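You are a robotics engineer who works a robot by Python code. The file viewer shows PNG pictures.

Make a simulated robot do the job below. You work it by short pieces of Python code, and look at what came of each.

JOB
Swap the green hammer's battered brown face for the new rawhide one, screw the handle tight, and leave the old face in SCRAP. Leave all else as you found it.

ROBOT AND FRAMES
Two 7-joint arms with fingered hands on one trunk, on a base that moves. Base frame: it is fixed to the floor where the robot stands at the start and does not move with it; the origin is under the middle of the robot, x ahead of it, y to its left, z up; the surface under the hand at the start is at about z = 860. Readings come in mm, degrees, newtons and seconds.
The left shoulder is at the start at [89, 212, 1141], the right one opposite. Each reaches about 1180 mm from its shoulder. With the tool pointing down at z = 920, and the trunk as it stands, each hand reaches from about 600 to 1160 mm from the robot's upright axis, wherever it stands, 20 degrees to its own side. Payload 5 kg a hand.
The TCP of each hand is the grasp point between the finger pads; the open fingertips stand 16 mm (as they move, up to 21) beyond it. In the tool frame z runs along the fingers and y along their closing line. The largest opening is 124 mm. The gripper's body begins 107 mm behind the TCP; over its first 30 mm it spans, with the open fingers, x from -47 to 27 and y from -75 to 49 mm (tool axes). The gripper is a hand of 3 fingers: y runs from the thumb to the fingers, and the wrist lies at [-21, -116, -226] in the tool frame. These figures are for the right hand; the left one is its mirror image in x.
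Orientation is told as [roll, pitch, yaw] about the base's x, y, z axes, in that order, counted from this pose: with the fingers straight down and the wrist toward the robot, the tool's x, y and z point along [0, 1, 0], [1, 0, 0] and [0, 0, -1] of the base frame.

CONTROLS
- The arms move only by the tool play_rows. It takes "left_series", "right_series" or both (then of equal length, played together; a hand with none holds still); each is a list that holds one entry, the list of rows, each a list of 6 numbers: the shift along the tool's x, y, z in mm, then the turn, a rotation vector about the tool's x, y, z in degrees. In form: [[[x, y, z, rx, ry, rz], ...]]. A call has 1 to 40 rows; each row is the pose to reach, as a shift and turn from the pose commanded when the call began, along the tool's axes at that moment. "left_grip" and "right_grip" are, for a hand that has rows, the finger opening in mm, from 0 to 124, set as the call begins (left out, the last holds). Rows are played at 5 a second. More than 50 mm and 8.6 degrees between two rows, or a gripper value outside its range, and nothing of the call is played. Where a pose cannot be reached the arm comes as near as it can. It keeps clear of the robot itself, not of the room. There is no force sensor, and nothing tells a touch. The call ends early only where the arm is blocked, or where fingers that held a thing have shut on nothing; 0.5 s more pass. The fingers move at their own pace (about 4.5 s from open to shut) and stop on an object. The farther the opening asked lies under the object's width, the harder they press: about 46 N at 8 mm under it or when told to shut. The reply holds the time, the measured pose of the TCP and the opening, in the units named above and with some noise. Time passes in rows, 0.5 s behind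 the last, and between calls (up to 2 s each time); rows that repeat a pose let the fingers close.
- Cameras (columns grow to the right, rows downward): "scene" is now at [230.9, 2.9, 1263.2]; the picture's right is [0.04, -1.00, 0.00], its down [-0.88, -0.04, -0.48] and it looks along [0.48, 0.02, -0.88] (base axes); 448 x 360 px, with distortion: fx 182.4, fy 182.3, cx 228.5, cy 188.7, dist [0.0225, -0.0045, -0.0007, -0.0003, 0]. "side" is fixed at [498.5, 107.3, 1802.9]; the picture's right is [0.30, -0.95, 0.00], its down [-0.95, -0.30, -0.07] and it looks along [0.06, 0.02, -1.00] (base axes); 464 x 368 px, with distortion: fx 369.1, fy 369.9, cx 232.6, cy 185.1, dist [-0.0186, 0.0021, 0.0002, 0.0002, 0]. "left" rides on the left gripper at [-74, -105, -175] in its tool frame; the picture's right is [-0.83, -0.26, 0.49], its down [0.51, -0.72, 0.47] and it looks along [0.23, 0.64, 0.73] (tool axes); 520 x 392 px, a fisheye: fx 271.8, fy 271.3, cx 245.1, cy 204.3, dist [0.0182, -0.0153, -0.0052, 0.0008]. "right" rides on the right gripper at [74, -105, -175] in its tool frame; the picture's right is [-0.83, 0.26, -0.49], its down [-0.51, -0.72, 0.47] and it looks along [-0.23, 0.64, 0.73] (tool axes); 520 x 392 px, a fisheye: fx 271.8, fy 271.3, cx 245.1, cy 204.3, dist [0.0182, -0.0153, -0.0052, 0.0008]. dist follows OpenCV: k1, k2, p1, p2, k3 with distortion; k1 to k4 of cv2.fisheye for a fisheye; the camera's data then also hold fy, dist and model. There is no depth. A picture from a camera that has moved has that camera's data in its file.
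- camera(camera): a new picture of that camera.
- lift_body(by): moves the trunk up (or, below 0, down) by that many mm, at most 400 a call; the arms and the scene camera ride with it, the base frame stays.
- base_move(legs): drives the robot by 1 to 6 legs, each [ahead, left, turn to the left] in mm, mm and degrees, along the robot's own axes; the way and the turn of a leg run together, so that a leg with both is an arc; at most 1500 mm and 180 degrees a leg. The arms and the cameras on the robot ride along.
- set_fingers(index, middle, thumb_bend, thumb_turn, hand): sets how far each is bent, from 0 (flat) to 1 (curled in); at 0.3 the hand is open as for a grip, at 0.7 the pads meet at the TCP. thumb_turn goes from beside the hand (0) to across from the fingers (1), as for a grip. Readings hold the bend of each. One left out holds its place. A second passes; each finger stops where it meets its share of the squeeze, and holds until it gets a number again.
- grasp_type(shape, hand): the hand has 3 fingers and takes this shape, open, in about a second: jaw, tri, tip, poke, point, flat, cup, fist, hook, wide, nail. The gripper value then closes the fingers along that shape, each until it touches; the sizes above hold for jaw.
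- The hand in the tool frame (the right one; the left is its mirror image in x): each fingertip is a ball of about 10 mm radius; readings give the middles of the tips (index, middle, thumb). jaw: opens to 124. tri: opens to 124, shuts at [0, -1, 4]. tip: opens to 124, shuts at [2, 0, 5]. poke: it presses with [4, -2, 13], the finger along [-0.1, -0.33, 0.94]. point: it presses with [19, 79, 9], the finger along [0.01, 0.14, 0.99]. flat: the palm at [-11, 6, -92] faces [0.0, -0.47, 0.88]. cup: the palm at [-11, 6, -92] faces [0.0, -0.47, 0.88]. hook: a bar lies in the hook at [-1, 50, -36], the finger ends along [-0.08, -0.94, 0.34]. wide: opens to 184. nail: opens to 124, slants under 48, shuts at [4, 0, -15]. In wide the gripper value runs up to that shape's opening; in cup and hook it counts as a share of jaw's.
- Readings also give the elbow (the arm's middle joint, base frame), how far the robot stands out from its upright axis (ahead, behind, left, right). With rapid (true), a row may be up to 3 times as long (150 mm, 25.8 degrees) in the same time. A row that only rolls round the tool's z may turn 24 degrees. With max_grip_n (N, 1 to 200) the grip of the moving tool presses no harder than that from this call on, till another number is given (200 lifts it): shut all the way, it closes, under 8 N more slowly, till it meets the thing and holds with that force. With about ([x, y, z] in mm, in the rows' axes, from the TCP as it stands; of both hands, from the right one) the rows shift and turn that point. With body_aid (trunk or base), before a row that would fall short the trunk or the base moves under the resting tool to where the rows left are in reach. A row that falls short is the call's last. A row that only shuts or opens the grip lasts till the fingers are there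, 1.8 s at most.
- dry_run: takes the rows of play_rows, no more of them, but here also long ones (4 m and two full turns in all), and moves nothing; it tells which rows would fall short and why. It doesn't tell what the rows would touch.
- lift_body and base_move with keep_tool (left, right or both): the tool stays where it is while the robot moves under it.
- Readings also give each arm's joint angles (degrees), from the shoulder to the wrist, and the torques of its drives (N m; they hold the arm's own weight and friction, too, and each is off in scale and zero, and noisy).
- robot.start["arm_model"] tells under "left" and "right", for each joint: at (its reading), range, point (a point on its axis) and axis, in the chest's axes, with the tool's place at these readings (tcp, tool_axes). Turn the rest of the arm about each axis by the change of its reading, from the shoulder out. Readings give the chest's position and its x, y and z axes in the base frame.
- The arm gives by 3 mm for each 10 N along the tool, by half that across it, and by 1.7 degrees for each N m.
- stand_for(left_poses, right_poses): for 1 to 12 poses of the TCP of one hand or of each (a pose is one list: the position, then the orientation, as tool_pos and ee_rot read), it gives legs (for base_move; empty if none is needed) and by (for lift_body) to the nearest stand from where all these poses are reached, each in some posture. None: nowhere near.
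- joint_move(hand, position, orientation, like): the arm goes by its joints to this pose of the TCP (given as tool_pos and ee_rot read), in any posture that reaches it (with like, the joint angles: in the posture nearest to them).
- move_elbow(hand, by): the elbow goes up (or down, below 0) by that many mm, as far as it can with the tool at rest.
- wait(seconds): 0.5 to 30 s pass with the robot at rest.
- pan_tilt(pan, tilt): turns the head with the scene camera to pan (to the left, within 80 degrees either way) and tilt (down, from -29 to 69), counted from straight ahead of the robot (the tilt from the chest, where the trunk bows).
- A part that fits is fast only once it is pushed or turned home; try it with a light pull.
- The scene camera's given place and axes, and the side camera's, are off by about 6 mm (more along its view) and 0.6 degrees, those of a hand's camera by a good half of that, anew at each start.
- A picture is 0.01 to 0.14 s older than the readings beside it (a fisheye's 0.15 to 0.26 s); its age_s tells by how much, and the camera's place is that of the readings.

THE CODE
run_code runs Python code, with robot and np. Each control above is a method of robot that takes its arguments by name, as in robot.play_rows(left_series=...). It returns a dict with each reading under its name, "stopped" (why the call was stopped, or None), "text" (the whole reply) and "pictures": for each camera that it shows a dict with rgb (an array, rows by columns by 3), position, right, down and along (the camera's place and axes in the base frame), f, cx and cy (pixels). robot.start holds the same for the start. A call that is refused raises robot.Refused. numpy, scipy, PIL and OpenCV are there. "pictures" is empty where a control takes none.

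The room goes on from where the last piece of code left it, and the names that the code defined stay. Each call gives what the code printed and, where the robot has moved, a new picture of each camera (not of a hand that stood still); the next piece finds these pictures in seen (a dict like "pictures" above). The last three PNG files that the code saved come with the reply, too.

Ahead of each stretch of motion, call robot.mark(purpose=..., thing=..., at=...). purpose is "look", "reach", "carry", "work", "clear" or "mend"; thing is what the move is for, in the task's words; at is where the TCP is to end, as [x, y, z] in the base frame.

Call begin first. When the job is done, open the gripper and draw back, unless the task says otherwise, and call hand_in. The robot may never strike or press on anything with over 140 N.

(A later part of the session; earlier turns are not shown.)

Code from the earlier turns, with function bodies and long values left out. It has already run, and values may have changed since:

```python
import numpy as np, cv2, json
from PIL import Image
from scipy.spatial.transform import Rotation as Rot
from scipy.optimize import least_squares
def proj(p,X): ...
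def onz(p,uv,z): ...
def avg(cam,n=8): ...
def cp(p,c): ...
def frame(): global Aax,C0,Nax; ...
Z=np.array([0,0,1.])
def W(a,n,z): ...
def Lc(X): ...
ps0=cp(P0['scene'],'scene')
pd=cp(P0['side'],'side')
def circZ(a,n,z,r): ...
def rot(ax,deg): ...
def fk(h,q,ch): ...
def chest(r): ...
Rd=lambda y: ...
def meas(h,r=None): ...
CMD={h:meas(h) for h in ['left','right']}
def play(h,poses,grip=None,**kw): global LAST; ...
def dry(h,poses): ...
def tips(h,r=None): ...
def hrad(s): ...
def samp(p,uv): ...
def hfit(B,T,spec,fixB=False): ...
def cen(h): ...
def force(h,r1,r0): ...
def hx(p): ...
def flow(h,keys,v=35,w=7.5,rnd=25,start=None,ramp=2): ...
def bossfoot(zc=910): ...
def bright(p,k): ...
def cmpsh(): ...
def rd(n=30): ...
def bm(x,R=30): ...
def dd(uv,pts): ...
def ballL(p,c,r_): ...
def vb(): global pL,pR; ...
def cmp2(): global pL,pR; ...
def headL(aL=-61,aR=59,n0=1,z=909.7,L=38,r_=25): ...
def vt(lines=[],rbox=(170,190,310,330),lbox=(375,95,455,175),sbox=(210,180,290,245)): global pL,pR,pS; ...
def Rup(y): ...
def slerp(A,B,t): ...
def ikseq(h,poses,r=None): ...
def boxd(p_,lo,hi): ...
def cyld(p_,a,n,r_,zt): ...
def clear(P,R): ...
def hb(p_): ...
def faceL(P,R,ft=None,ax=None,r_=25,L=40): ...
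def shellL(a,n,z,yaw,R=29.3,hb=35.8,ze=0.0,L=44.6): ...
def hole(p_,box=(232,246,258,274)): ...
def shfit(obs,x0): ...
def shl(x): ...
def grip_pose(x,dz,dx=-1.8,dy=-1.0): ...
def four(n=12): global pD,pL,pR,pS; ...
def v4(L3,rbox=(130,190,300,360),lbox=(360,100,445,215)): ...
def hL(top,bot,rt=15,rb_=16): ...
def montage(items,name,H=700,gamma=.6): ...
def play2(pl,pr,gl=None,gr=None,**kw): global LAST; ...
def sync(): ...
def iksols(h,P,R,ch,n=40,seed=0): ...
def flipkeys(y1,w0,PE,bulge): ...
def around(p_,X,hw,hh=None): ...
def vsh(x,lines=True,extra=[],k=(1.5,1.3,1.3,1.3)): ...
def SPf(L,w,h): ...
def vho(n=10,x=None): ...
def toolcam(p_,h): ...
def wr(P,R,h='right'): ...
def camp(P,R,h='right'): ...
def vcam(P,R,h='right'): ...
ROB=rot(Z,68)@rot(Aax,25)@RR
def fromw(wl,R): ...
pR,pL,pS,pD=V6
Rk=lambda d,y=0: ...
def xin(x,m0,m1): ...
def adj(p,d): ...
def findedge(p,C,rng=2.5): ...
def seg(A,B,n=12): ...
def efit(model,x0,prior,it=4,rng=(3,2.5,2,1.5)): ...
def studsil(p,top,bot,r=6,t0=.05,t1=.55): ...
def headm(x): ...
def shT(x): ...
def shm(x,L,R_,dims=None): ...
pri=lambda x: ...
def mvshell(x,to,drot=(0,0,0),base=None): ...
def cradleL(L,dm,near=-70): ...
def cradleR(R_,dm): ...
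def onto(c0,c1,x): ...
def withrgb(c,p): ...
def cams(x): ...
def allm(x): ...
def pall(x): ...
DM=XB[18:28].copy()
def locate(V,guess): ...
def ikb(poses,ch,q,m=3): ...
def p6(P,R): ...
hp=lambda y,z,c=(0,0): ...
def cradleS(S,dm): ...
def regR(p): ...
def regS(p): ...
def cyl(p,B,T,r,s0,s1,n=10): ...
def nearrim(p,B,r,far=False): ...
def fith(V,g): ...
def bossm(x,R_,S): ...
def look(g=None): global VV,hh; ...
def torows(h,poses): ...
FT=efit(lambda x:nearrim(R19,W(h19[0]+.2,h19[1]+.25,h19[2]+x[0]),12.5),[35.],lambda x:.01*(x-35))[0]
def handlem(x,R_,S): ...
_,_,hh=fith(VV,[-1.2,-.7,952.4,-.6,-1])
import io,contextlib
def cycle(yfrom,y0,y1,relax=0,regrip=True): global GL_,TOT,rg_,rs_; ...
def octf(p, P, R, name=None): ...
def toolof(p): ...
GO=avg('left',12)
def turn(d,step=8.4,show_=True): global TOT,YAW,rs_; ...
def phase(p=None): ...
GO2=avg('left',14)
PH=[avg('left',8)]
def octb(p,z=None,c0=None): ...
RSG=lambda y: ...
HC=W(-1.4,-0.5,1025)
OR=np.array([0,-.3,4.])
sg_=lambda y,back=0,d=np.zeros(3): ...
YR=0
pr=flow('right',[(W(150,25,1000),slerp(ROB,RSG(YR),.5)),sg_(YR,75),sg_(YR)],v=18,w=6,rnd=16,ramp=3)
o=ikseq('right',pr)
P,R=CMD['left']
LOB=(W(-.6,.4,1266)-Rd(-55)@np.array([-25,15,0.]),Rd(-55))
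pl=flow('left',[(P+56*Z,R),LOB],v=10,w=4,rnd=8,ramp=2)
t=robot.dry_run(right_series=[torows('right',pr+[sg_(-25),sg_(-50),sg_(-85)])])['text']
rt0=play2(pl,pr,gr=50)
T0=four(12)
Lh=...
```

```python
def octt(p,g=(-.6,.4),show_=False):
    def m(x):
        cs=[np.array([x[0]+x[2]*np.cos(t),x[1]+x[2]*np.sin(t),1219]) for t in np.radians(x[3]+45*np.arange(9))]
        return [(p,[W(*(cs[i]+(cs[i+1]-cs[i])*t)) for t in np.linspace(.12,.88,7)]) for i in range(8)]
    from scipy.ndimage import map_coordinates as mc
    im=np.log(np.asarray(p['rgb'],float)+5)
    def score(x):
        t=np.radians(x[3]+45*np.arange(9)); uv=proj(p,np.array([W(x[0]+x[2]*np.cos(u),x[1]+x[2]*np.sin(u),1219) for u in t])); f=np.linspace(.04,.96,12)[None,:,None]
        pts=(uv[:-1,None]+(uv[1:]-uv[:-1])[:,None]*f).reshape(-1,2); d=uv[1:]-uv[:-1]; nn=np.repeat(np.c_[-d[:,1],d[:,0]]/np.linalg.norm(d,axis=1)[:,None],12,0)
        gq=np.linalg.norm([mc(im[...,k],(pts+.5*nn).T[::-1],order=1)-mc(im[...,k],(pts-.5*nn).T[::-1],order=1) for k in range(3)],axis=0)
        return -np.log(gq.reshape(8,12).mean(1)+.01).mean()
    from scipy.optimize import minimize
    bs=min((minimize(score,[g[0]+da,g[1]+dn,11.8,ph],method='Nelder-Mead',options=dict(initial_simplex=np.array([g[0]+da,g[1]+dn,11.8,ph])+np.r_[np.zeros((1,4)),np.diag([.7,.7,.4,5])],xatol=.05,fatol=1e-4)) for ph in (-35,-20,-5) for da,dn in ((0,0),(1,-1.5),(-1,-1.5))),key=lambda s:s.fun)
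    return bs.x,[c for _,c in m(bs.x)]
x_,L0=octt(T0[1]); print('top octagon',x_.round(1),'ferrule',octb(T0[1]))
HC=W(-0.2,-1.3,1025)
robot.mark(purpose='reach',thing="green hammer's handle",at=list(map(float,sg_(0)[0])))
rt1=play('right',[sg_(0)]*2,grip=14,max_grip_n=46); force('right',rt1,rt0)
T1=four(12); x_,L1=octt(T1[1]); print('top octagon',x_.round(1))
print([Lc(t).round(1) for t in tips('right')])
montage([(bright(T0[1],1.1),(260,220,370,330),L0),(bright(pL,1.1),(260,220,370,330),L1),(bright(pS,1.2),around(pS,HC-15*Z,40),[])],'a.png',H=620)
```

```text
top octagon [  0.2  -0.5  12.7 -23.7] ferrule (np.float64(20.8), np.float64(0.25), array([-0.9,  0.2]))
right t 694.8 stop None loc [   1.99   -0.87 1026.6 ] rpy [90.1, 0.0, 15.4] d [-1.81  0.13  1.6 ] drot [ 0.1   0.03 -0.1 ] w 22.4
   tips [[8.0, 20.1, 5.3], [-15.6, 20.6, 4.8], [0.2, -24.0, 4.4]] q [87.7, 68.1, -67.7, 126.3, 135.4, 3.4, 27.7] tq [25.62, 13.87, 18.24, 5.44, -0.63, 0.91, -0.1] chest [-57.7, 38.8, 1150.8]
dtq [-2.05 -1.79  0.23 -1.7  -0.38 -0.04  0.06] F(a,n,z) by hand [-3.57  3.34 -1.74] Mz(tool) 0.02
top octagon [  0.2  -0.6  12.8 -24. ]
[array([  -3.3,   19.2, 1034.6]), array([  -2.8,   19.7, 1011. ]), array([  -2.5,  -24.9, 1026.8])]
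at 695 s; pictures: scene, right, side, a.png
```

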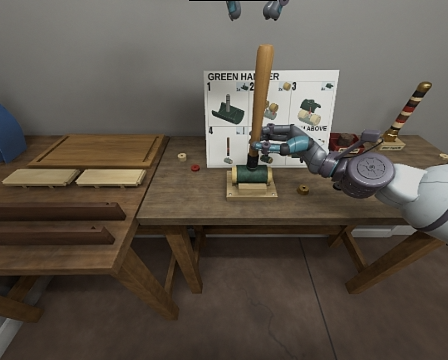

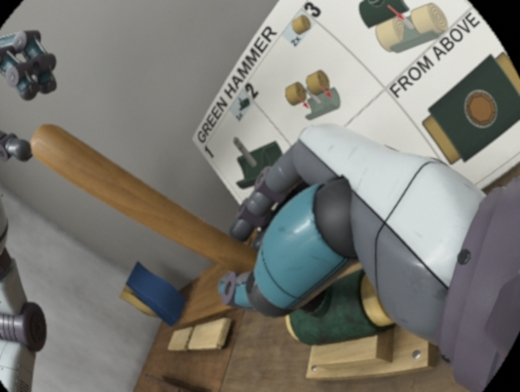

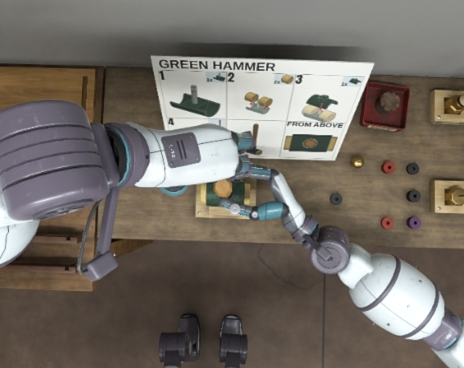

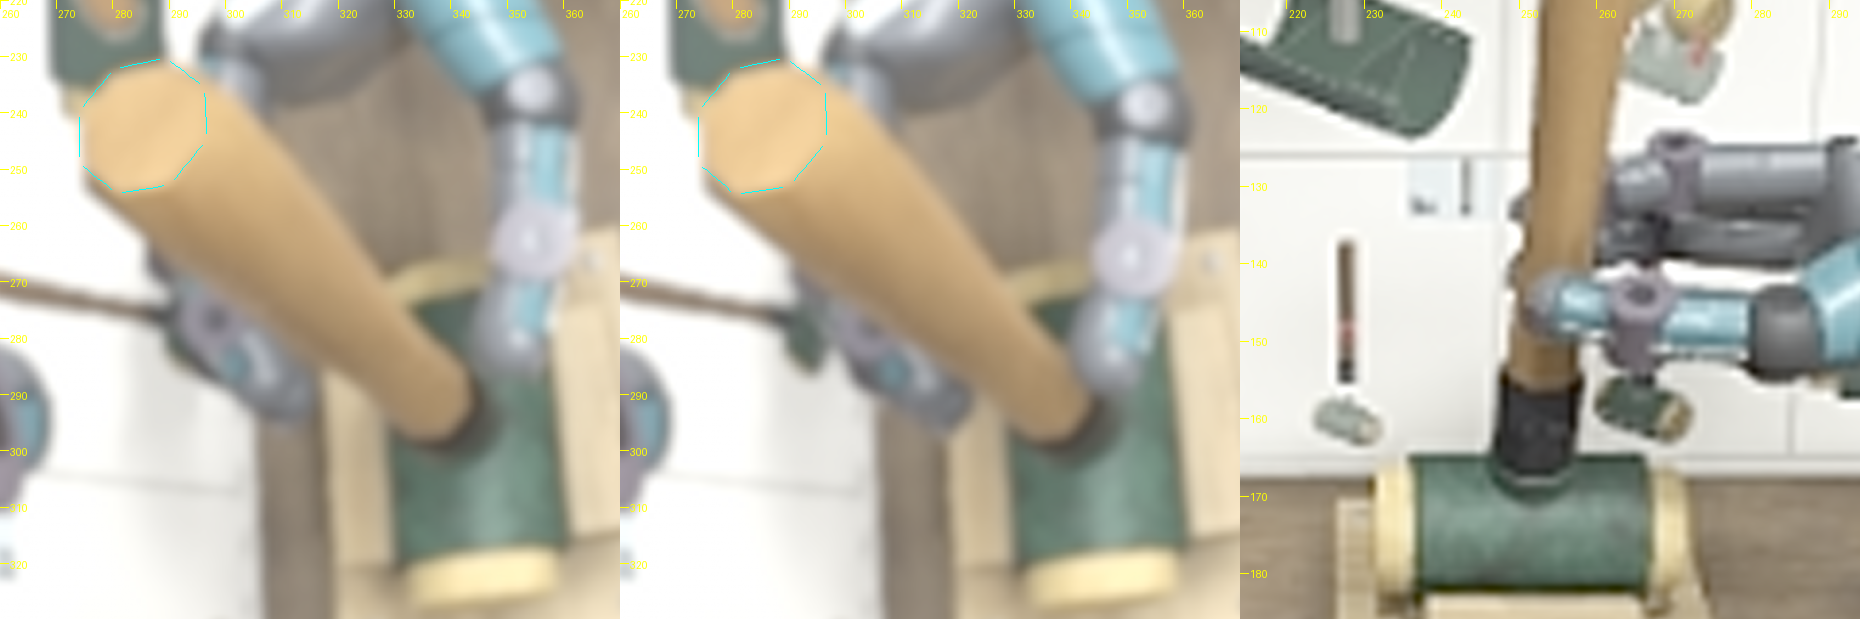

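```python
HC0=W(-1.3,-1.0,1025); BASE=CMD['right']; YR=0; TT=[T1]
def wrench(h,r1,r0):
    p,R,pts,axs=fk(h,r1[h+'_joint angles'],chest(r1)); J=np.cross(axs,(p-pts)/1000); dt=np.array(r1[h+'_joint torques'])-np.array(r0[h+'_joint torques'])
    w=1/np.array([1.2,1,.8,.8,.15,.15,.08]); A=np.c_[J,axs[:,2]]; x=np.linalg.lstsq(A*w[:,None],dt*w,rcond=None)[0]; return np.array([x[:3]@Aax,x[:3]@Nax,x[2],x[3]])
def tighten(d):
    global YR,rt_
    f=lambda y:(HC0+rot(Z,y)@(BASE[0]-HC0),rot(Z,y)@BASE[1])
    n=int(np.ceil(abs(d)/2.5))+1; w=np.ones(n); w[0]=w[-1]=.5; pp=[f(YR-d*t) for t in np.cumsum(w)/w.sum()]; pp.append(pp[-1])
    robot.mark(purpose='work',thing="green hammer's handle",at=list(map(float,pp[-1][0])))
    rt_=play('right',pp); YR-=d
    T=four(12); TT.append(T); x_,L1=octt(T[1])
    lag=np.degrees(Rot.from_matrix(meas('right')[1]@CMD['right'][1].T).as_rotvec())[2]
    print('hand yaw',YR,'lag %.2f (%.2f N m)'%(lag,lag/1.7),'top octagon',x_.round(1),'wrench',wrench('right',rt_,rt1))
    montage([(bright(TT[-2][1],1.1),(260,220,370,330),[]),(bright(pL,1.1),(260,220,370,330),L1),(bright(pR,1.3),(190,200,300,330),[])],'a.png',H=640)
tighten(12)
```

```text
right t 696.7 stop None loc [   2.78   -1.4  1027.4 ] rpy [90.2, 0.0, 3.9] d [-0.91  0.66  2.4 ] drot [0.2  0.01 0.4 ] w 19.0
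   tips [[9.0, 17.9, 5.1], [-15.9, 19.4, 5.1], [0.0, -19.0, 2.2]] q [100.0, 69.5, -84.1, 132.7, 147.4, 23.2, 16.9] tq [26.37, 10.75, 16.98, 4.46, -1.14, 0.93, 0.1] chest [-57.9, 38.7, 1150.8]
hand yaw -12 lag 0.40 (0.23 N m) top octagon [  0.4   0.2  13.  -24.5] wrench [-4.27  4.28  1.23  0.27]
at 697 s; pictures: scene, right, side, a.png
```

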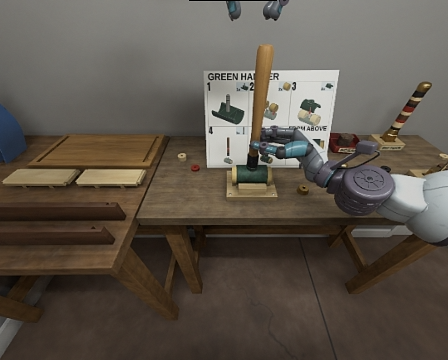

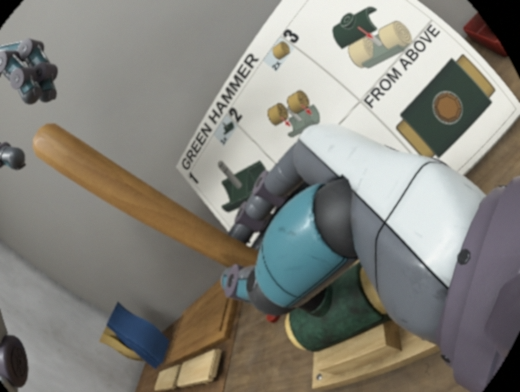

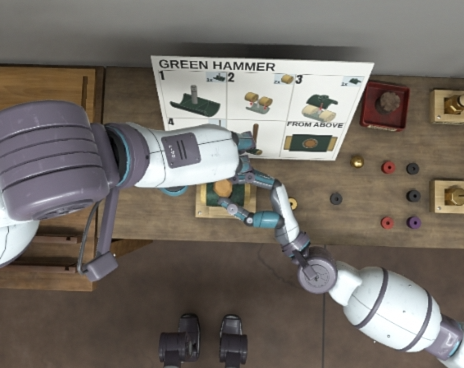

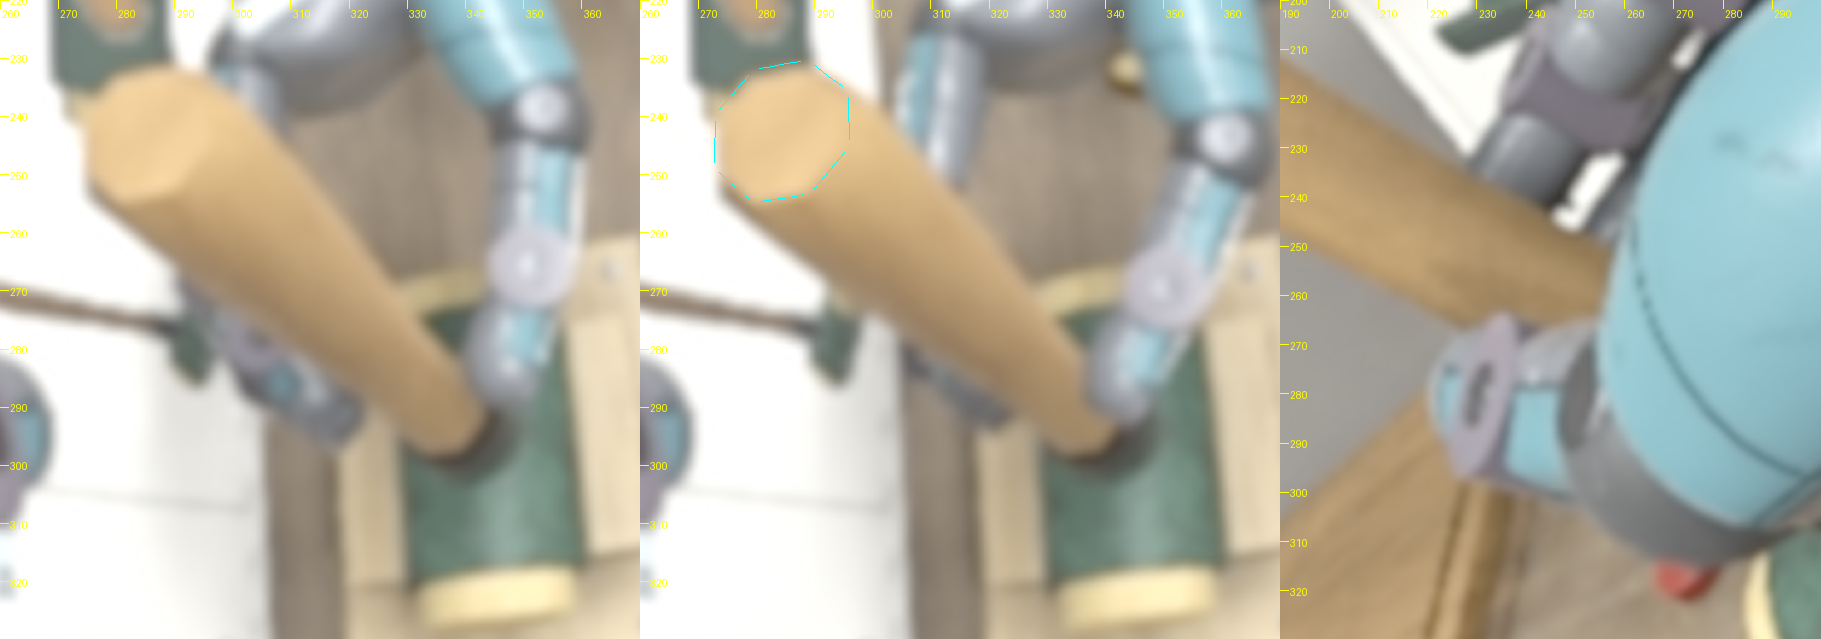

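```python
robot.mark(purpose='work',thing="green hammer's handle",at=list(map(float,CMD['right'][0])))
r=play('right',[CMD['right']],grip=0); print(wrench('right',r,rt1))
if r['right_width']>14: tighten(9)
```

```text
right t 697.3 stop None loc [   2.85   -1.52 1027.1 ] rpy [90.3, -0.2, 3.8] d [-0.84  0.54  2.1 ] drot [ 0.31 -0.18  0.3 ] w 17.6
   tips [[8.5, 17.3, 5.4], [-17.4, 19.0, 5.4], [-1.2, -19.2, 2.2]] q [100.0, 69.5, -84.1, 132.8, 147.4, 23.4, 16.8] tq [24.15, 10.91, 16.37, 3.44, -0.84, 1.01, -0.09] chest [-58.2, 38.7, 1150.9]
[-5.46  5.51 -1.76 -0.02]
right t 698.7 stop None loc [   2.83   -2.35 1026.7 ] rpy [90.1, 0.2, -4.9] d [-0.64  0.48  1.7 ] drot [0.12 0.19 0.6 ] w 17.2
   tips [[9.1, 18.5, 5.4], [-14.5, 19.2, 5.2], [-0.1, -18.8, 2.2]] q [101.5, 68.1, -87.1, 137.1, 153.9, 37.5, 9.8] tq [23.97, 9.79, 14.47, 7.02, -1.4, 0.38, -0.41] chest [-57.6, 38.6, 1150.8]
hand yaw -21 lag 0.60 (0.35 N m) top octagon [  0.5   0.8  13.1 -25. ] wrench [-8.78 -4.33 -0.98 -1.87]
at 699 s; pictures: scene, right, side, a.png
```

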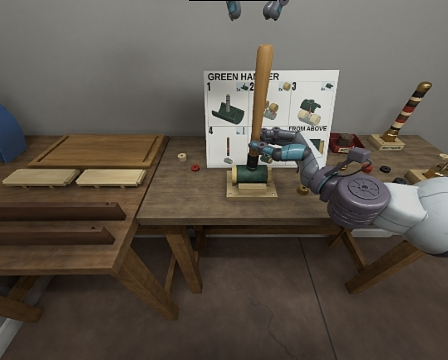

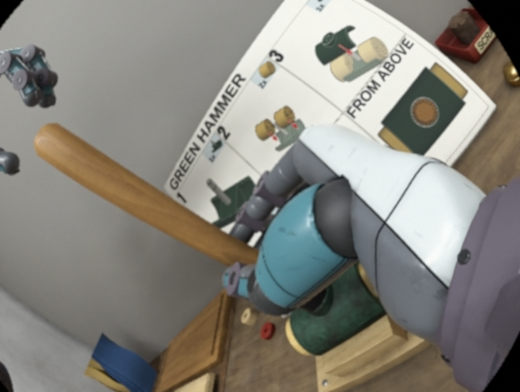

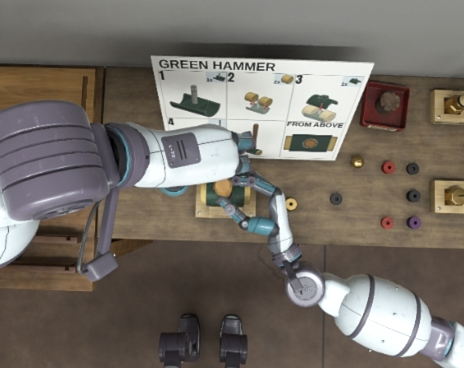

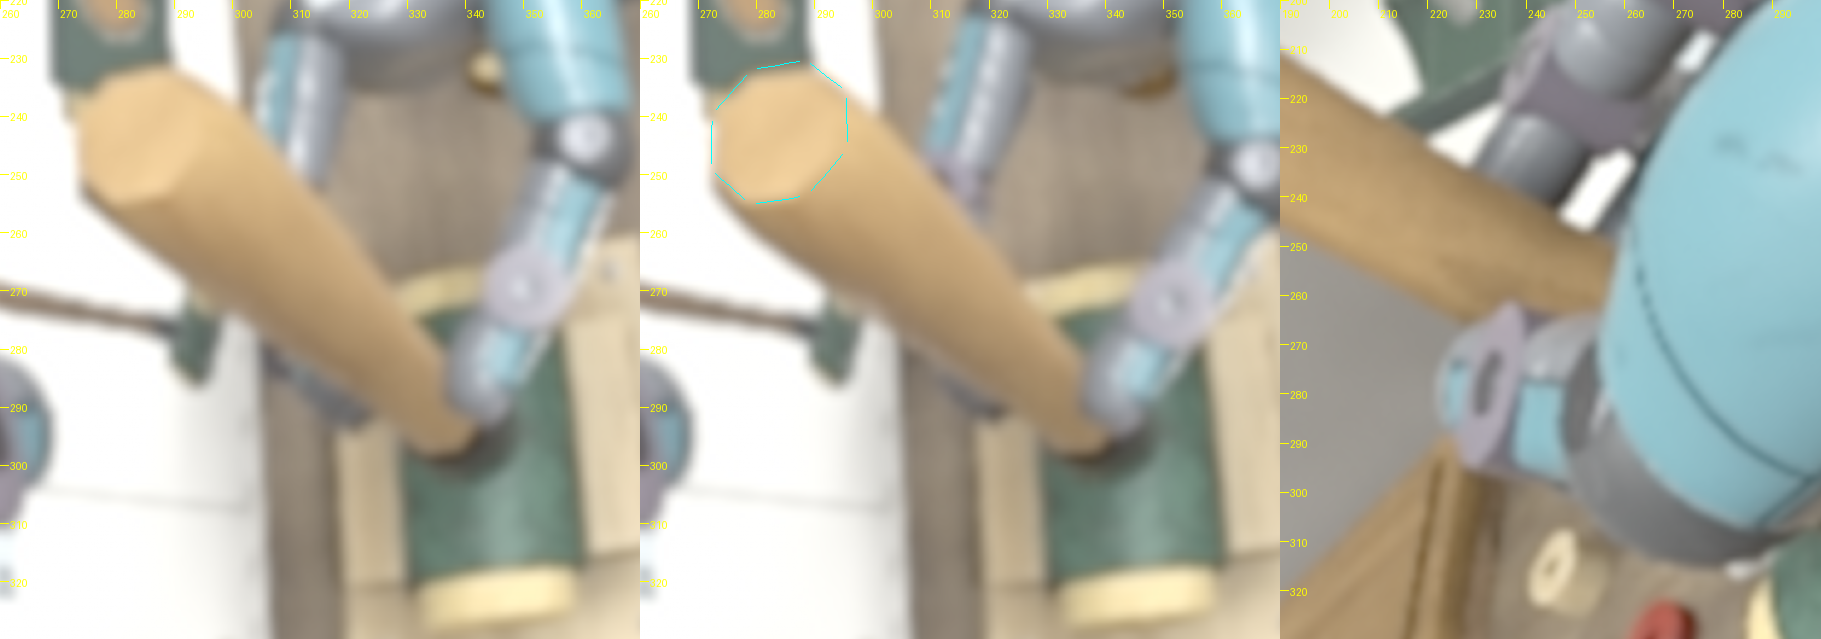

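```python
SP0=robot.start['pictures']
names=[(k,Lc(np.array(v['position'])).round().tolist(),v['rgb'].shape[1]) for k,v in list(globals().items()) if isinstance(v,dict) and 'rgb' in v]
print(names)
it=[]
for c in ('left','right','scene','side'):
    p_=cp(SP0[c],c); uv=proj(p_,np.array([W(0,0,940),W(0,0,1225)])); print(c,uv.round(),Lc(p_['position']).round())
    m=uv.mean(0); hw=int(max(abs(uv[0]-uv[1]).max()/2+12,16)); it.append((bright(p_,1.3),(int(m[0])-hw,int(m[1])-hw,int(m[0])+hw,int(m[1])+hw),[]))
montage(it[:2],'a.png',H=900,gamma=.9); montage(it[2:],'b.png',H=900,gamma=.9)
```

```text
[('p', [24.0, -302.0, 1282.0], 448), ('ps0', [41.0, -326.0, 1258.0], 448), ('pd', [14.0, -36.0, 1800.0], 464), ('plq', [-121.0, -55.0, 1380.0], 520), ('pL', [-104.0, -88.0, 1444.0], 520), ('pS', [-68.0, -415.0, 1276.0], 448), ('F1', [-276.0, -145.0, 277.0], 520), ('G1', [-207.0, -109.0, 1069.0], 520), ('Gs1', [24.0, -297.0, 1288.0], 448), ('G2', [-209.0, -109.0, 1077.0], 520), ('Gs2', [25.0, -297.0, 1287.0], 448), ('G3', [111.0, -73.0, 1374.0], 520), ('Gs3', [25.0, -297.0, 1289.0], 448), ('G4', [110.0, -70.0, 1401.0], 520), ('Gs4', [25.0, -297.0, 1288.0], 448), ('Gfree', [112.0, -70.0, 1385.0], 520), ('Gsfree', [24.0, -298.0, 1289.0], 448), ('Gfree2', [110.0, -70.0, 1401.0], 520), ('pR', [130.0, -158.0, 1097.0], 520), ('Gsh', [-67.0, -103.0, 1119.0], 520), ('GshL', [-293.0, -78.0, 1307.0], 520), ('nowL', [-289.0, -72.0, 1304.0], 520), ('b', [255.0, -33.0, 1067.0], 520), ('a', [255.0, -32.0, 1068.0], 520), ('Gs_', [-293.0, -77.0, 1308.0], 520), ('G1L', [-293.0, -78.0, 1308.0], 520), ('pD', [15.0, -33.0, 1799.0], 464), ('a0', [253.0, -41.0, 1066.0], 520), ('Gheld', [-67.0, -103.0, 1167.0], 520), ('p_', [126.0, -34.0, 1372.0], 520), ('Gpark', [-210.0, -119.0, 1070.0], 520), ('GparkL',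 [-293.0, -77.0, 1307.0], 520), ('Gold2', [122.0, -96.0, 1129.0], 520), ('pR0', [349.0, 35.0, 1015.0], 520), ('Gnew0', [53.0, -145.0, 962.0], 520), ('Gnew', [56.0, -144.0, 992.0], 520), ('Gpk2', [-130.0, -136.0, 1179.0], 520), ('G0', [-207.0, -111.0, 1070.0], 520), ('G3_', [-209.0, -108.0, 1081.0], 520), ('GH', [-291.0, -77.0, 1310.0], 520), ('GHdown', [-292.0, -79.0, 1287.0], 520), ('GHdownS', [25.0, -302.0, 1281.0], 448), ('GHopen', [-292.0, -77.0, 1287.0], 520), ('F2', [-279.0, -136.0, 229.0], 520), ('F3', [-276.0, -136.0, 209.0], 520), ('F4', [-277.0, -134.0, 210.0], 520), ('F5', [-276.0, -134.0, 236.0], 520), ('TL', [72.0, -643.0, -177.0], 520), ('cL', [68.0, -115.0, 1152.0], 520), ('cR', [256.0, -33.0, 1069.0], 520), ('cS', [-169.0, -575.0, 1277.0], 448), ('L7', [11.0, -122.0, 1171.0], 520), ('L8', [66.0, -116.0, 1151.0], 520), ('R7', [255.0, -32.0, 1068.0], 520), ('R8', [255.0, -32.0, 1067.0], 520), ('L9', [62.0, -111.0, 1143.0], 520), ('R9', [256.0, -32.0, 1068.0], 520), ('L10', [62.0, -110.0, 1133.0], 520), ('R10', [255.0, -32.0, 1067.0], 520), ('L11', [64.0, -111.0, 1114.0], 520), ('R11', [255.0, -32.0, 1068.0], 520), ('L12', [64.0, -110.0, 1103.0], 520), ('R12', [255.0, -32.0, 1068.0], 520), ('R13', [255.0, -32.0, 1068.0], 520), ('Q1', [106.0, -76.0, 1102.0], 520), ('S1', [-69.0, -411.0, 1283.0], 448), ('Q2', [107.0, -76.0, 1100.0], 520), ('S2', [-69.0, -410.0, 1283.0], 448), ('l1', [-287.0, -73.0, 1297.0], 520), ('R18', [254.0, -41.0, 1066.0], 520), ('S18', [-69.0, -415.0, 1276.0], 448), ('R19', [254.0, -41.0, 1066.0], 520), ('S19', [-69.0, -415.0, 1276.0], 448), ('_', [-69.0, -415.0, 1275.0], 448), ('GO', [126.0, -34.0, 1372.0], 520), ('cGO', [130.0, -40.0, 1376.0], 520), ('c_', [130.0, -40.0, 1376.0], 520), ('GO2', [125.0, -35.0, 1372.0], 520)]
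left [[482. 241.]
 [551.  -7.]] [-156.    0. 1260.]
right [[ -49.  273.]
 [-141.  131.]] [ 230.  -18. 1304.]
scene [[179. 135.]
 [103. -92.]] [  42. -326. 1258.]
side [[225. 193.]
 [222. 186.]] [  15.  -33. 1799.]
at 699 s; pictures: a.png, b.png
```

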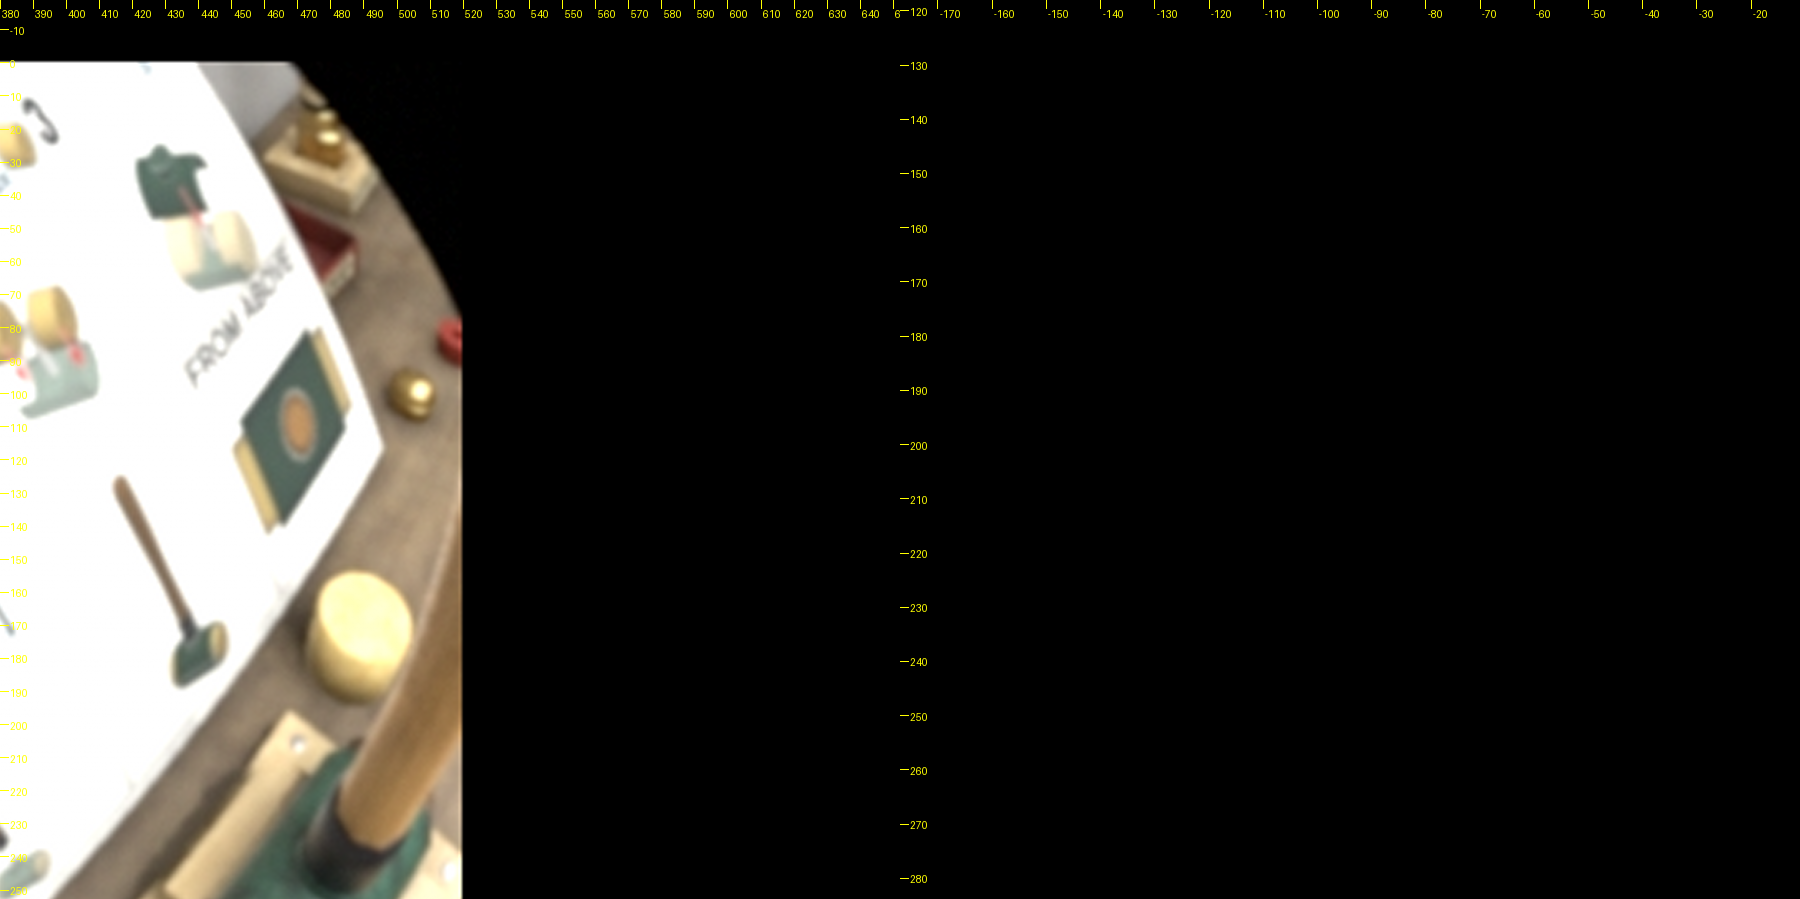

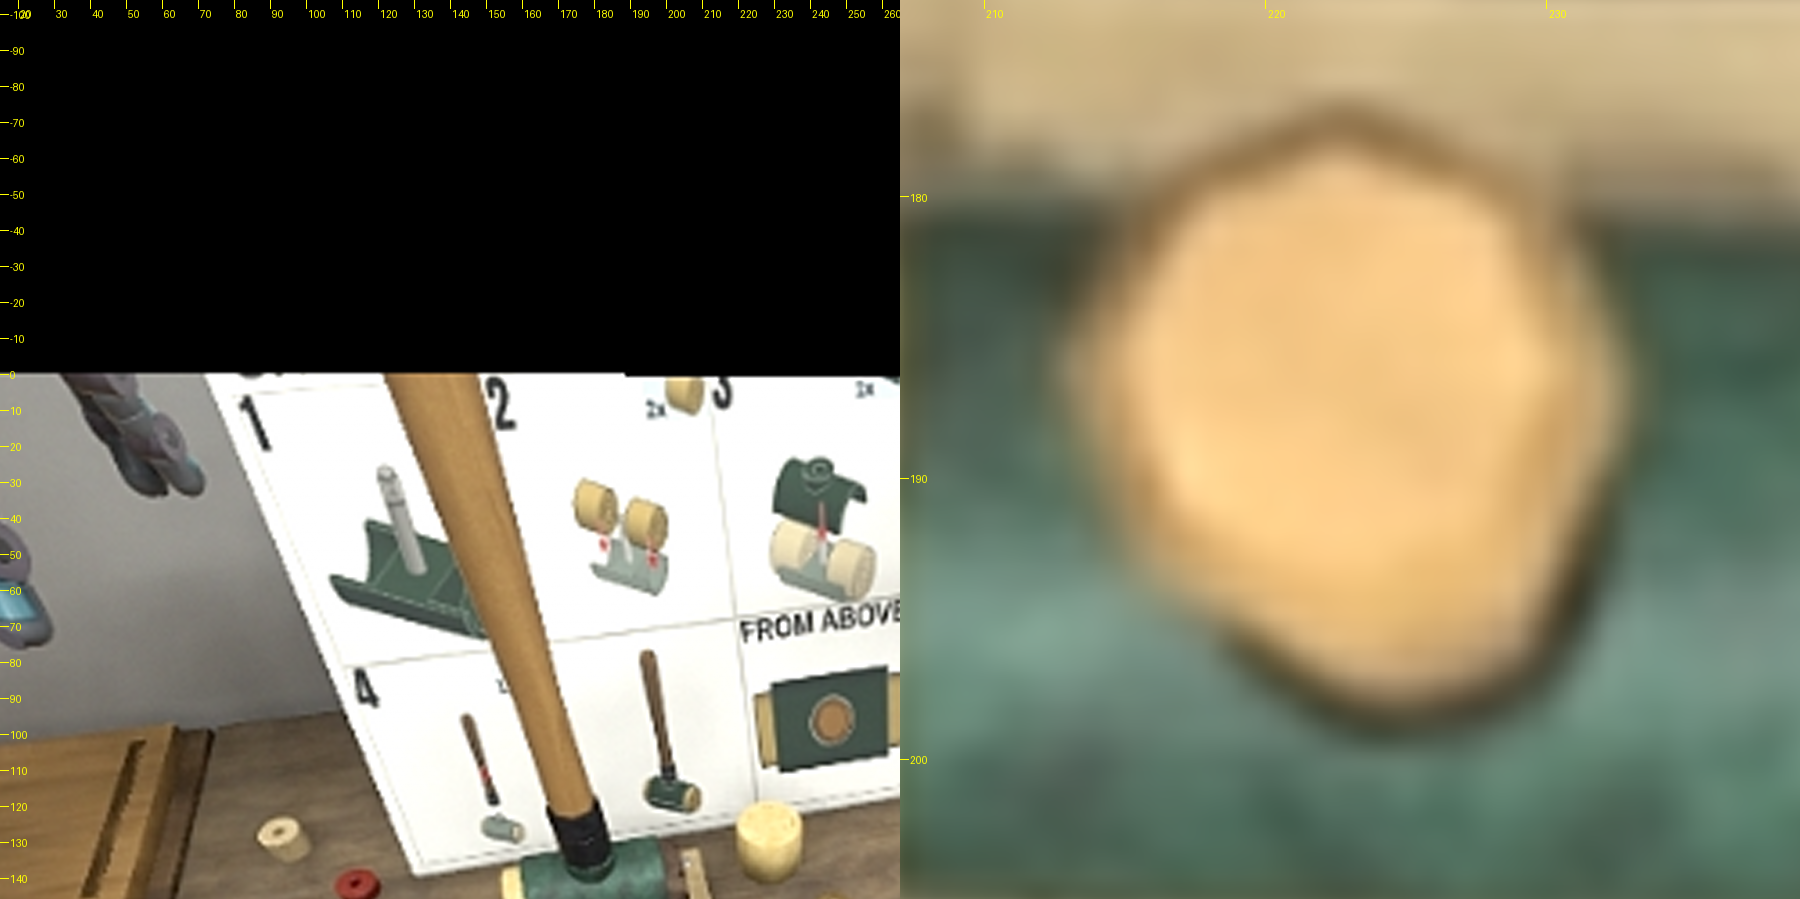

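```python
from scipy.ndimage import gaussian_filter
def topimg(p,c,z=1219,R_=16,N=400):
    u=np.linspace(-R_,R_,N); A_,N_=np.meshgrid(u,-u); pts=W(0,0,z)+(c[0]+A_.ravel())[:,None]*Aax+(c[1]+N_.ravel())[:,None]*Nax
    g=samp(p,proj(p,pts)).mean(1).reshape(N,N); m=np.hypot(A_,N_)<9; return np.clip(128+(g-g[m].mean())/g[m].std()*45,0,255)
sd=cp(avg('side',25),'side'); lf=cp(avg('left',20),'left')
c0=Lc(onz(pd,(222.6,186.1),1219))[:2]; c1=octt(sd,(0,1))[0]; c2=octt(lf)[0]; print(c0,octt(pd,c0)[0],c1,c2)
Image.fromarray(np.hstack([topimg(pd,c0),topimg(cp(SP0['side'],'side'),c0),topimg(sd,c1),topimg(lf,c2)]).astype(np.uint8)).save('a.png')
def unwrap(p,B,T,s0=40,s1=260):
    ax=(T-B)/np.linalg.norm(T-B); th=np.radians(np.arange(-360,360,1.)); ss=np.arange(s1,s0,-1.)
    TH,SS=np.meshgrid(th,ss); nr=np.cos(TH).ravel()[:,None]*Aax+np.sin(TH).ravel()[:,None]*Nax
    pts=B+SS.ravel()[:,None]*ax+nr*(hrad(SS.ravel())-.2)[:,None]; v=p['position']-pts; v[:,2]=0; v/=np.linalg.norm(v,axis=1)[:,None]
    uv=proj(p,pts); H_,W_=p['rgb'].shape[:2]; ok=(((nr*v).sum(1)>.55)&(uv[:,0]>0)&(uv[:,1]>0)&(uv[:,0]<W_-1)&(uv[:,1]<H_-1))
    col=samp(p,uv); ok&=col[:,0]>1.35*col[:,2]; ok=ok.reshape(TH.shape).astype(float); g=np.log(col.mean(1).clip(1)).reshape(TH.shape)
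    hp_=g-gaussian_filter(g*ok,(25,10))/np.maximum(gaussian_filter(ok,(25,10)),1e-3)
    return np.where(ok>0,np.clip(128+hp_*2500,0,255),0)
Bn,Tn=W(-1.7,-.8,947.7),W(-.6,.4,1219)
B0,T0_=hfit(W(0,0,948),W(0,0,1219),[(ps0,np.arange(50,200,10),(1,-1))])
rows=[unwrap(ps0,B0,T0_),unwrap(cp(SP0['left'],'left'),*hfit(W(0,0,948),W(0,0,1219),[(cp(SP0['left'],'left'),np.arange(50,150,10),(1,-1))])),unwrap(regS(T0[2]),Bn,Tn),unwrap(regS(VV[2]),Bn,Tn),unwrap(TT[-1][0],Bn,Tn),unwrap(lf,Bn,Tn)]
Image.fromarray(cv2.resize(np.vstack([r_[:,120:420] for r_ in rows]).astype(np.uint8),None,fx=4,fy=1)).save('b.png')
```

```text
[-0.27 -0.36] [-0.47 -0.03 12.19  0.54] [  1.35  -1.69  14.49 -20.68] [  0.5    0.78  13.13 -24.8 ]
B [  1.47 -11.81 948.  ] T [   4.99  -37.16 1219.  ] dr -0.97 n 30 mad 0.33
B [-44.67   3.36 948.  ] T [  11.46   -3.35 1219.  ] dr -0.44 n 14 mad 0.24
res [0.24, -0.06, 0.05, -0.25]
res [0.15, -0.07, 0.06, -0.17]
at 699 s; pictures: a.png, b.png
```

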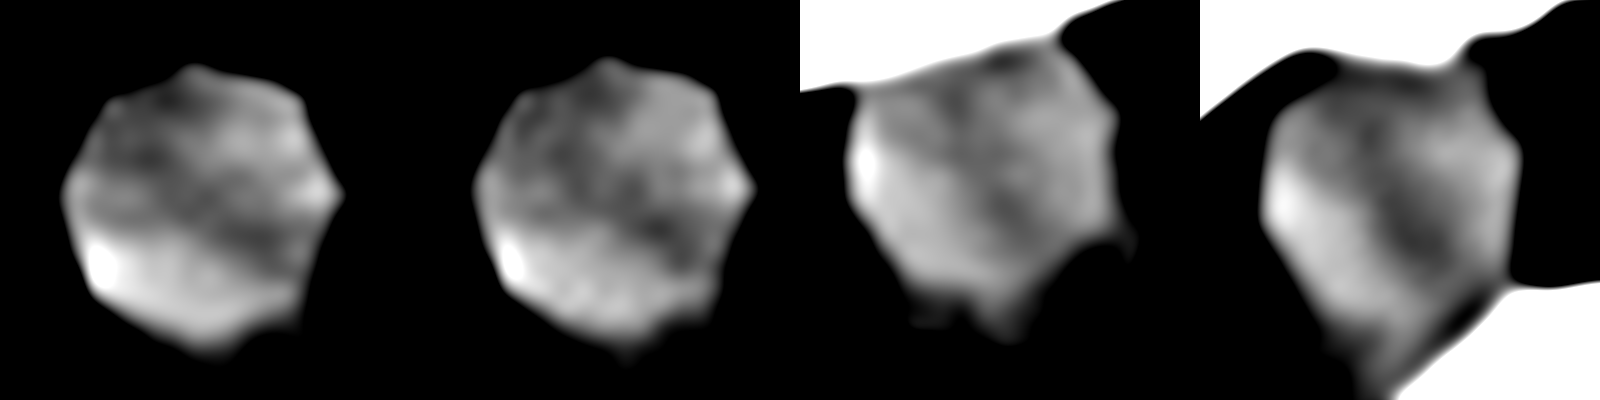

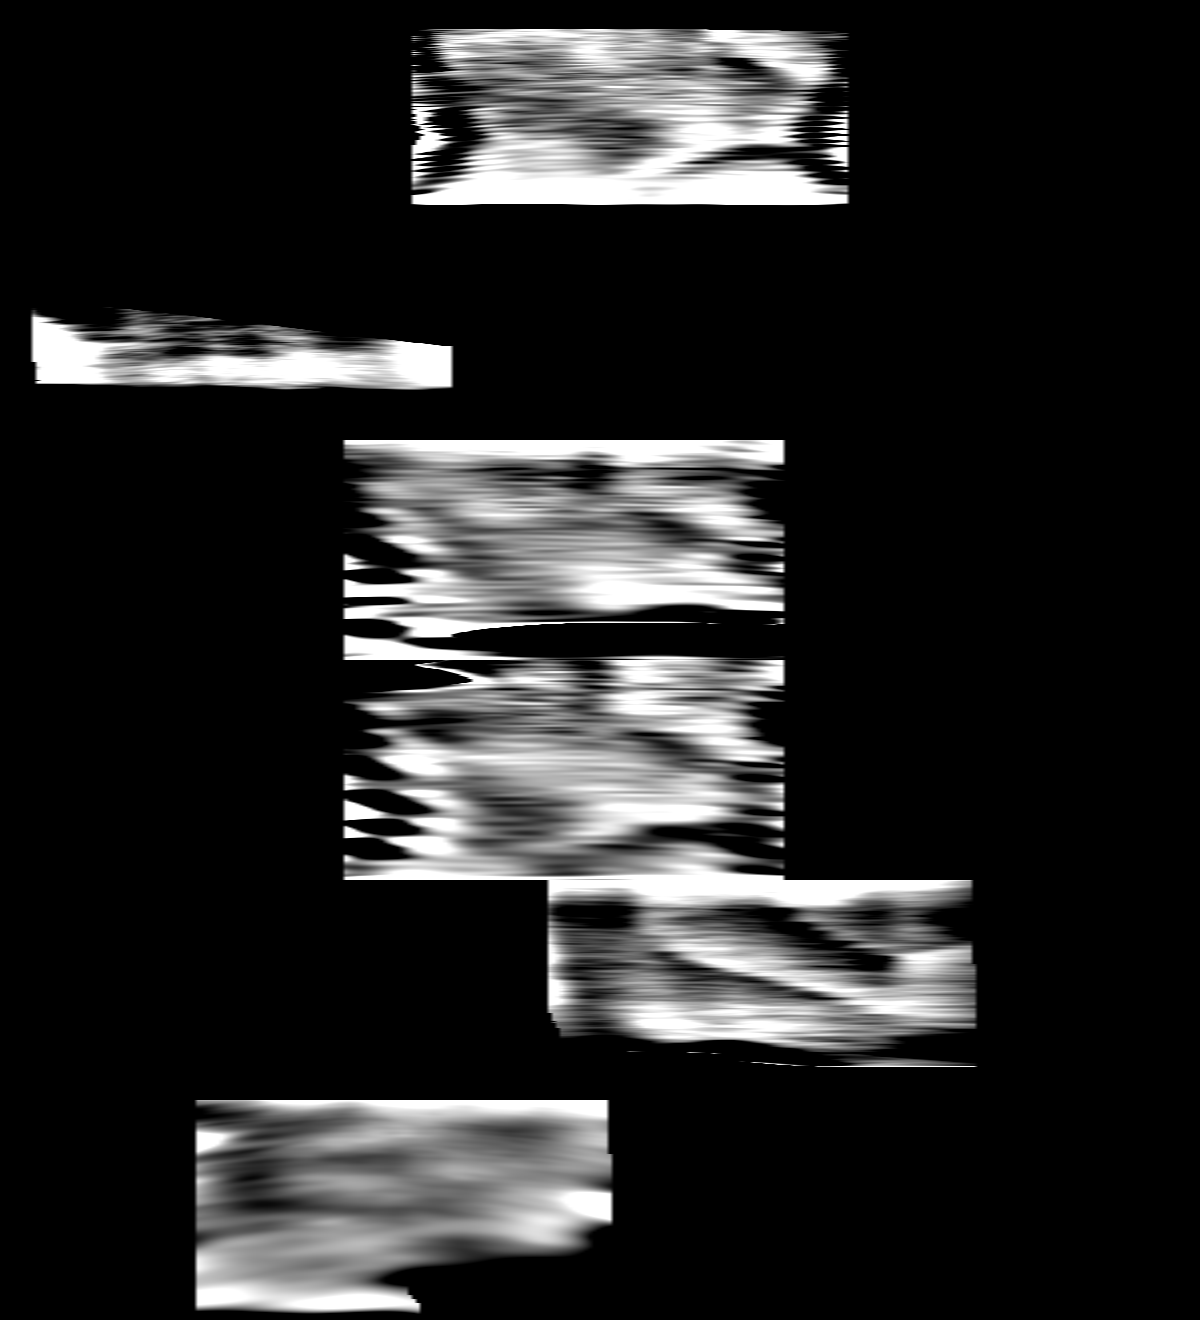

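```python
def heights(p):
    with contextlib.redirect_stdout(io.StringIO()):
        S_=regS(p)
        def m(x):
            a,zf,zs,zfa=x; v=Lc(S_['position']); o=cyl(S_,W(a,-.6,948),W(a,-.3,1219),15,8,30,6)+nearrim(S_,W(a,-.6,zf),12.5)
            for (r_,zc,rs) in ((30,zs,[(-41,-24),(24,41)]),):
                d=np.hypot(v[1],v[2]-zc); t=np.arctan2(v[2]-zc,v[1])-np.arccos(r_/d)
                o+=[(S_,seg((a+a0,r_*np.cos(t),zc+r_*np.sin(t)),(a+a1,r_*np.cos(t),zc+r_*np.sin(t)),8)) for a0,a1 in rs]
            o+=[(S_,[W(a+17*np.cos(t),17*np.sin(t)-.5,zfa+np.sqrt(900-(17*np.sin(t))**2)) for t in np.radians(np.linspace(-140,-40,10))])]
            return o
        g=np.array([-.5,985.3,910.3,910.3]); x=efit(m,g,lambda x:.02*(x-g),rng=(1.5,1.3,1.2,1.2))
    return x.round(2),S_,[c for _,c in m(x)]
it=[]
for nm,p_ in (('start',ps0),('start1',cp(SP0['scene'],'scene')),('now',VV[2]),('now2',T0[2])):
    x,S_,L_=heights(p_); print(nm,'a, ferrule top, shell axis (outline), shell axis (boss foot)',x)
    if nm in ('start','now'): it.append((bright(S_,1.2),around(S_,W(0,0,935),int(85*182/np.linalg.norm(S_['position']-W(0,0,935)))),L_+[c for _,c in cradleS(S_,DM)]))
montage(it,'a.png',H=900)
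```

```text
start a, ferrule top, shell axis (outline), shell axis (boss foot) [  0.18 986.46 911.03 911.57]
start1 a, ferrule top, shell axis (outline), shell axis (boss foot) [  0.29 986.58 910.97 911.66]
now a, ferrule top, shell axis (outline), shell axis (boss foot) [ -1.43 986.37 910.62 911.74]
now2 a, ferrule top, shell axis (outline), shell axis (boss foot) [ -1.42 986.43 910.13 911.91]
at 699 s; pictures: a.png
```

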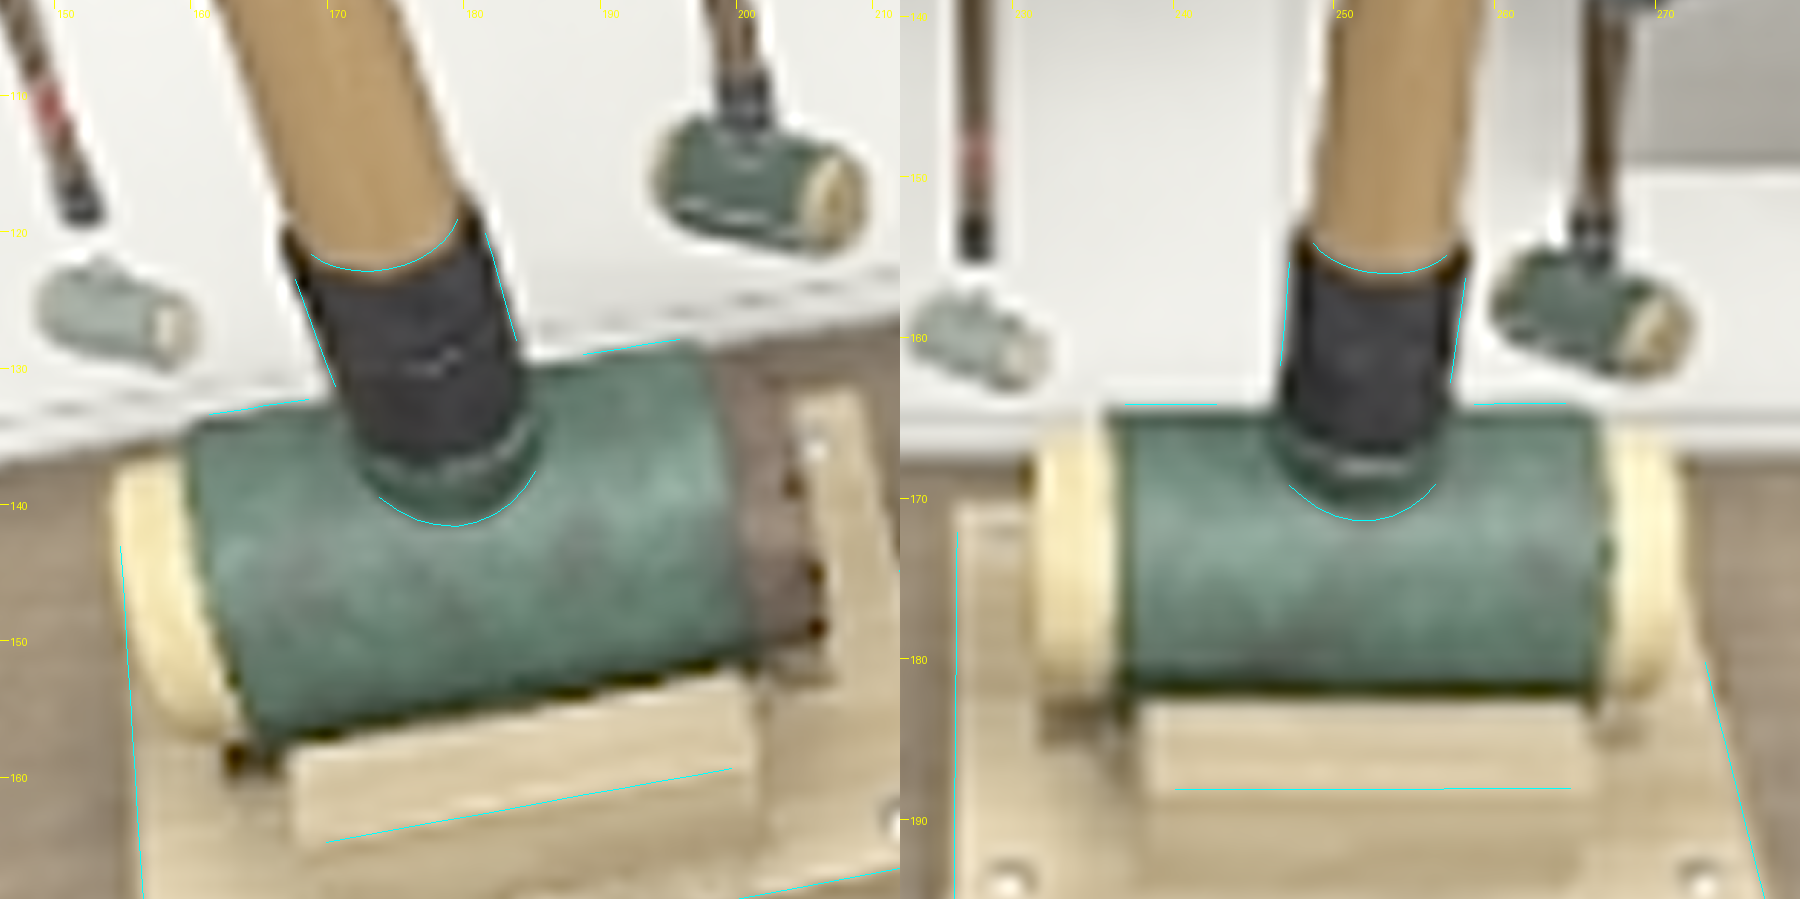

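```python
CT=W(0.3,0.3,1196); OFF=np.array([2.3,1.3,0]); GL=(CT-Rd(-55)@OFF,Rd(-55))
robot.mark(purpose='reach',thing="green hammer's handle",at=list(map(float,GL[0])))
pl=flow('left',[(GL[0]+58*Z,GL[1]),GL],v=10,w=4,rnd=8,ramp=2)
ru0=play('left',pl,grip=44)
ru1=play('left',[GL],grip=14,max_grip_n=46); print(cen('left')); force('left',ru1,ru0)
U1=four(10)
montage([(bright(pL,1.1),(200,200,350,330),[]),(bright(pR,1.3),(0,60,300,340),[])],'a.png',H=750)
```

```text
left t 701.5 stop None loc [   0.8    -1.79 1195.6 ] rpy [0.1, 0.0, -55.1] d [ 0.96  0.52 -0.4 ] drot [ 0.06 -0.08 -0.1 ] w 45.5
   tips [[-9.6, 31.0, 5.5], [16.0, 31.1, 4.6], [-0.6, -33.2, 3.4]] q [137.4, 31.4, -72.8, 101.3, 104.7, -74.2, 4.1] tq [41.38, -1.43, 16.27, -4.6, 0.16, 1.35, 0.05] chest [-58.3, 39.0, 1150.4]
left t 703.0 stop None loc [   0.34   -1.97 1195.4 ] rpy [0.0, -0.1, -55.1] d [ 0.49  0.33 -0.6 ] drot [-0.08 -0.06 -0.1 ] w 18.0
   tips [[-11.1, 17.2, 5.2], [14.6, 18.4, 4.2], [0.7, -21.7, 3.1]] q [137.3, 31.5, -72.7, 101.3, 104.7, -74.1, 4.1] tq [42.93, -1.85, 16.15, -4.82, 0.01, 1.83, 0.12] chest [-58.4, 39.2, 1150.3]
(array([2.58, 0.11]), np.float64(21.889343727097003))
dtq [ 1.55 -0.42 -0.12 -0.22 -0.15  0.48  0.07] F(a,n,z) by hand [1.51 0.93 0.8 ] Mz(tool) -0.06
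at 703 s; pictures: scene, left, side, a.png
```

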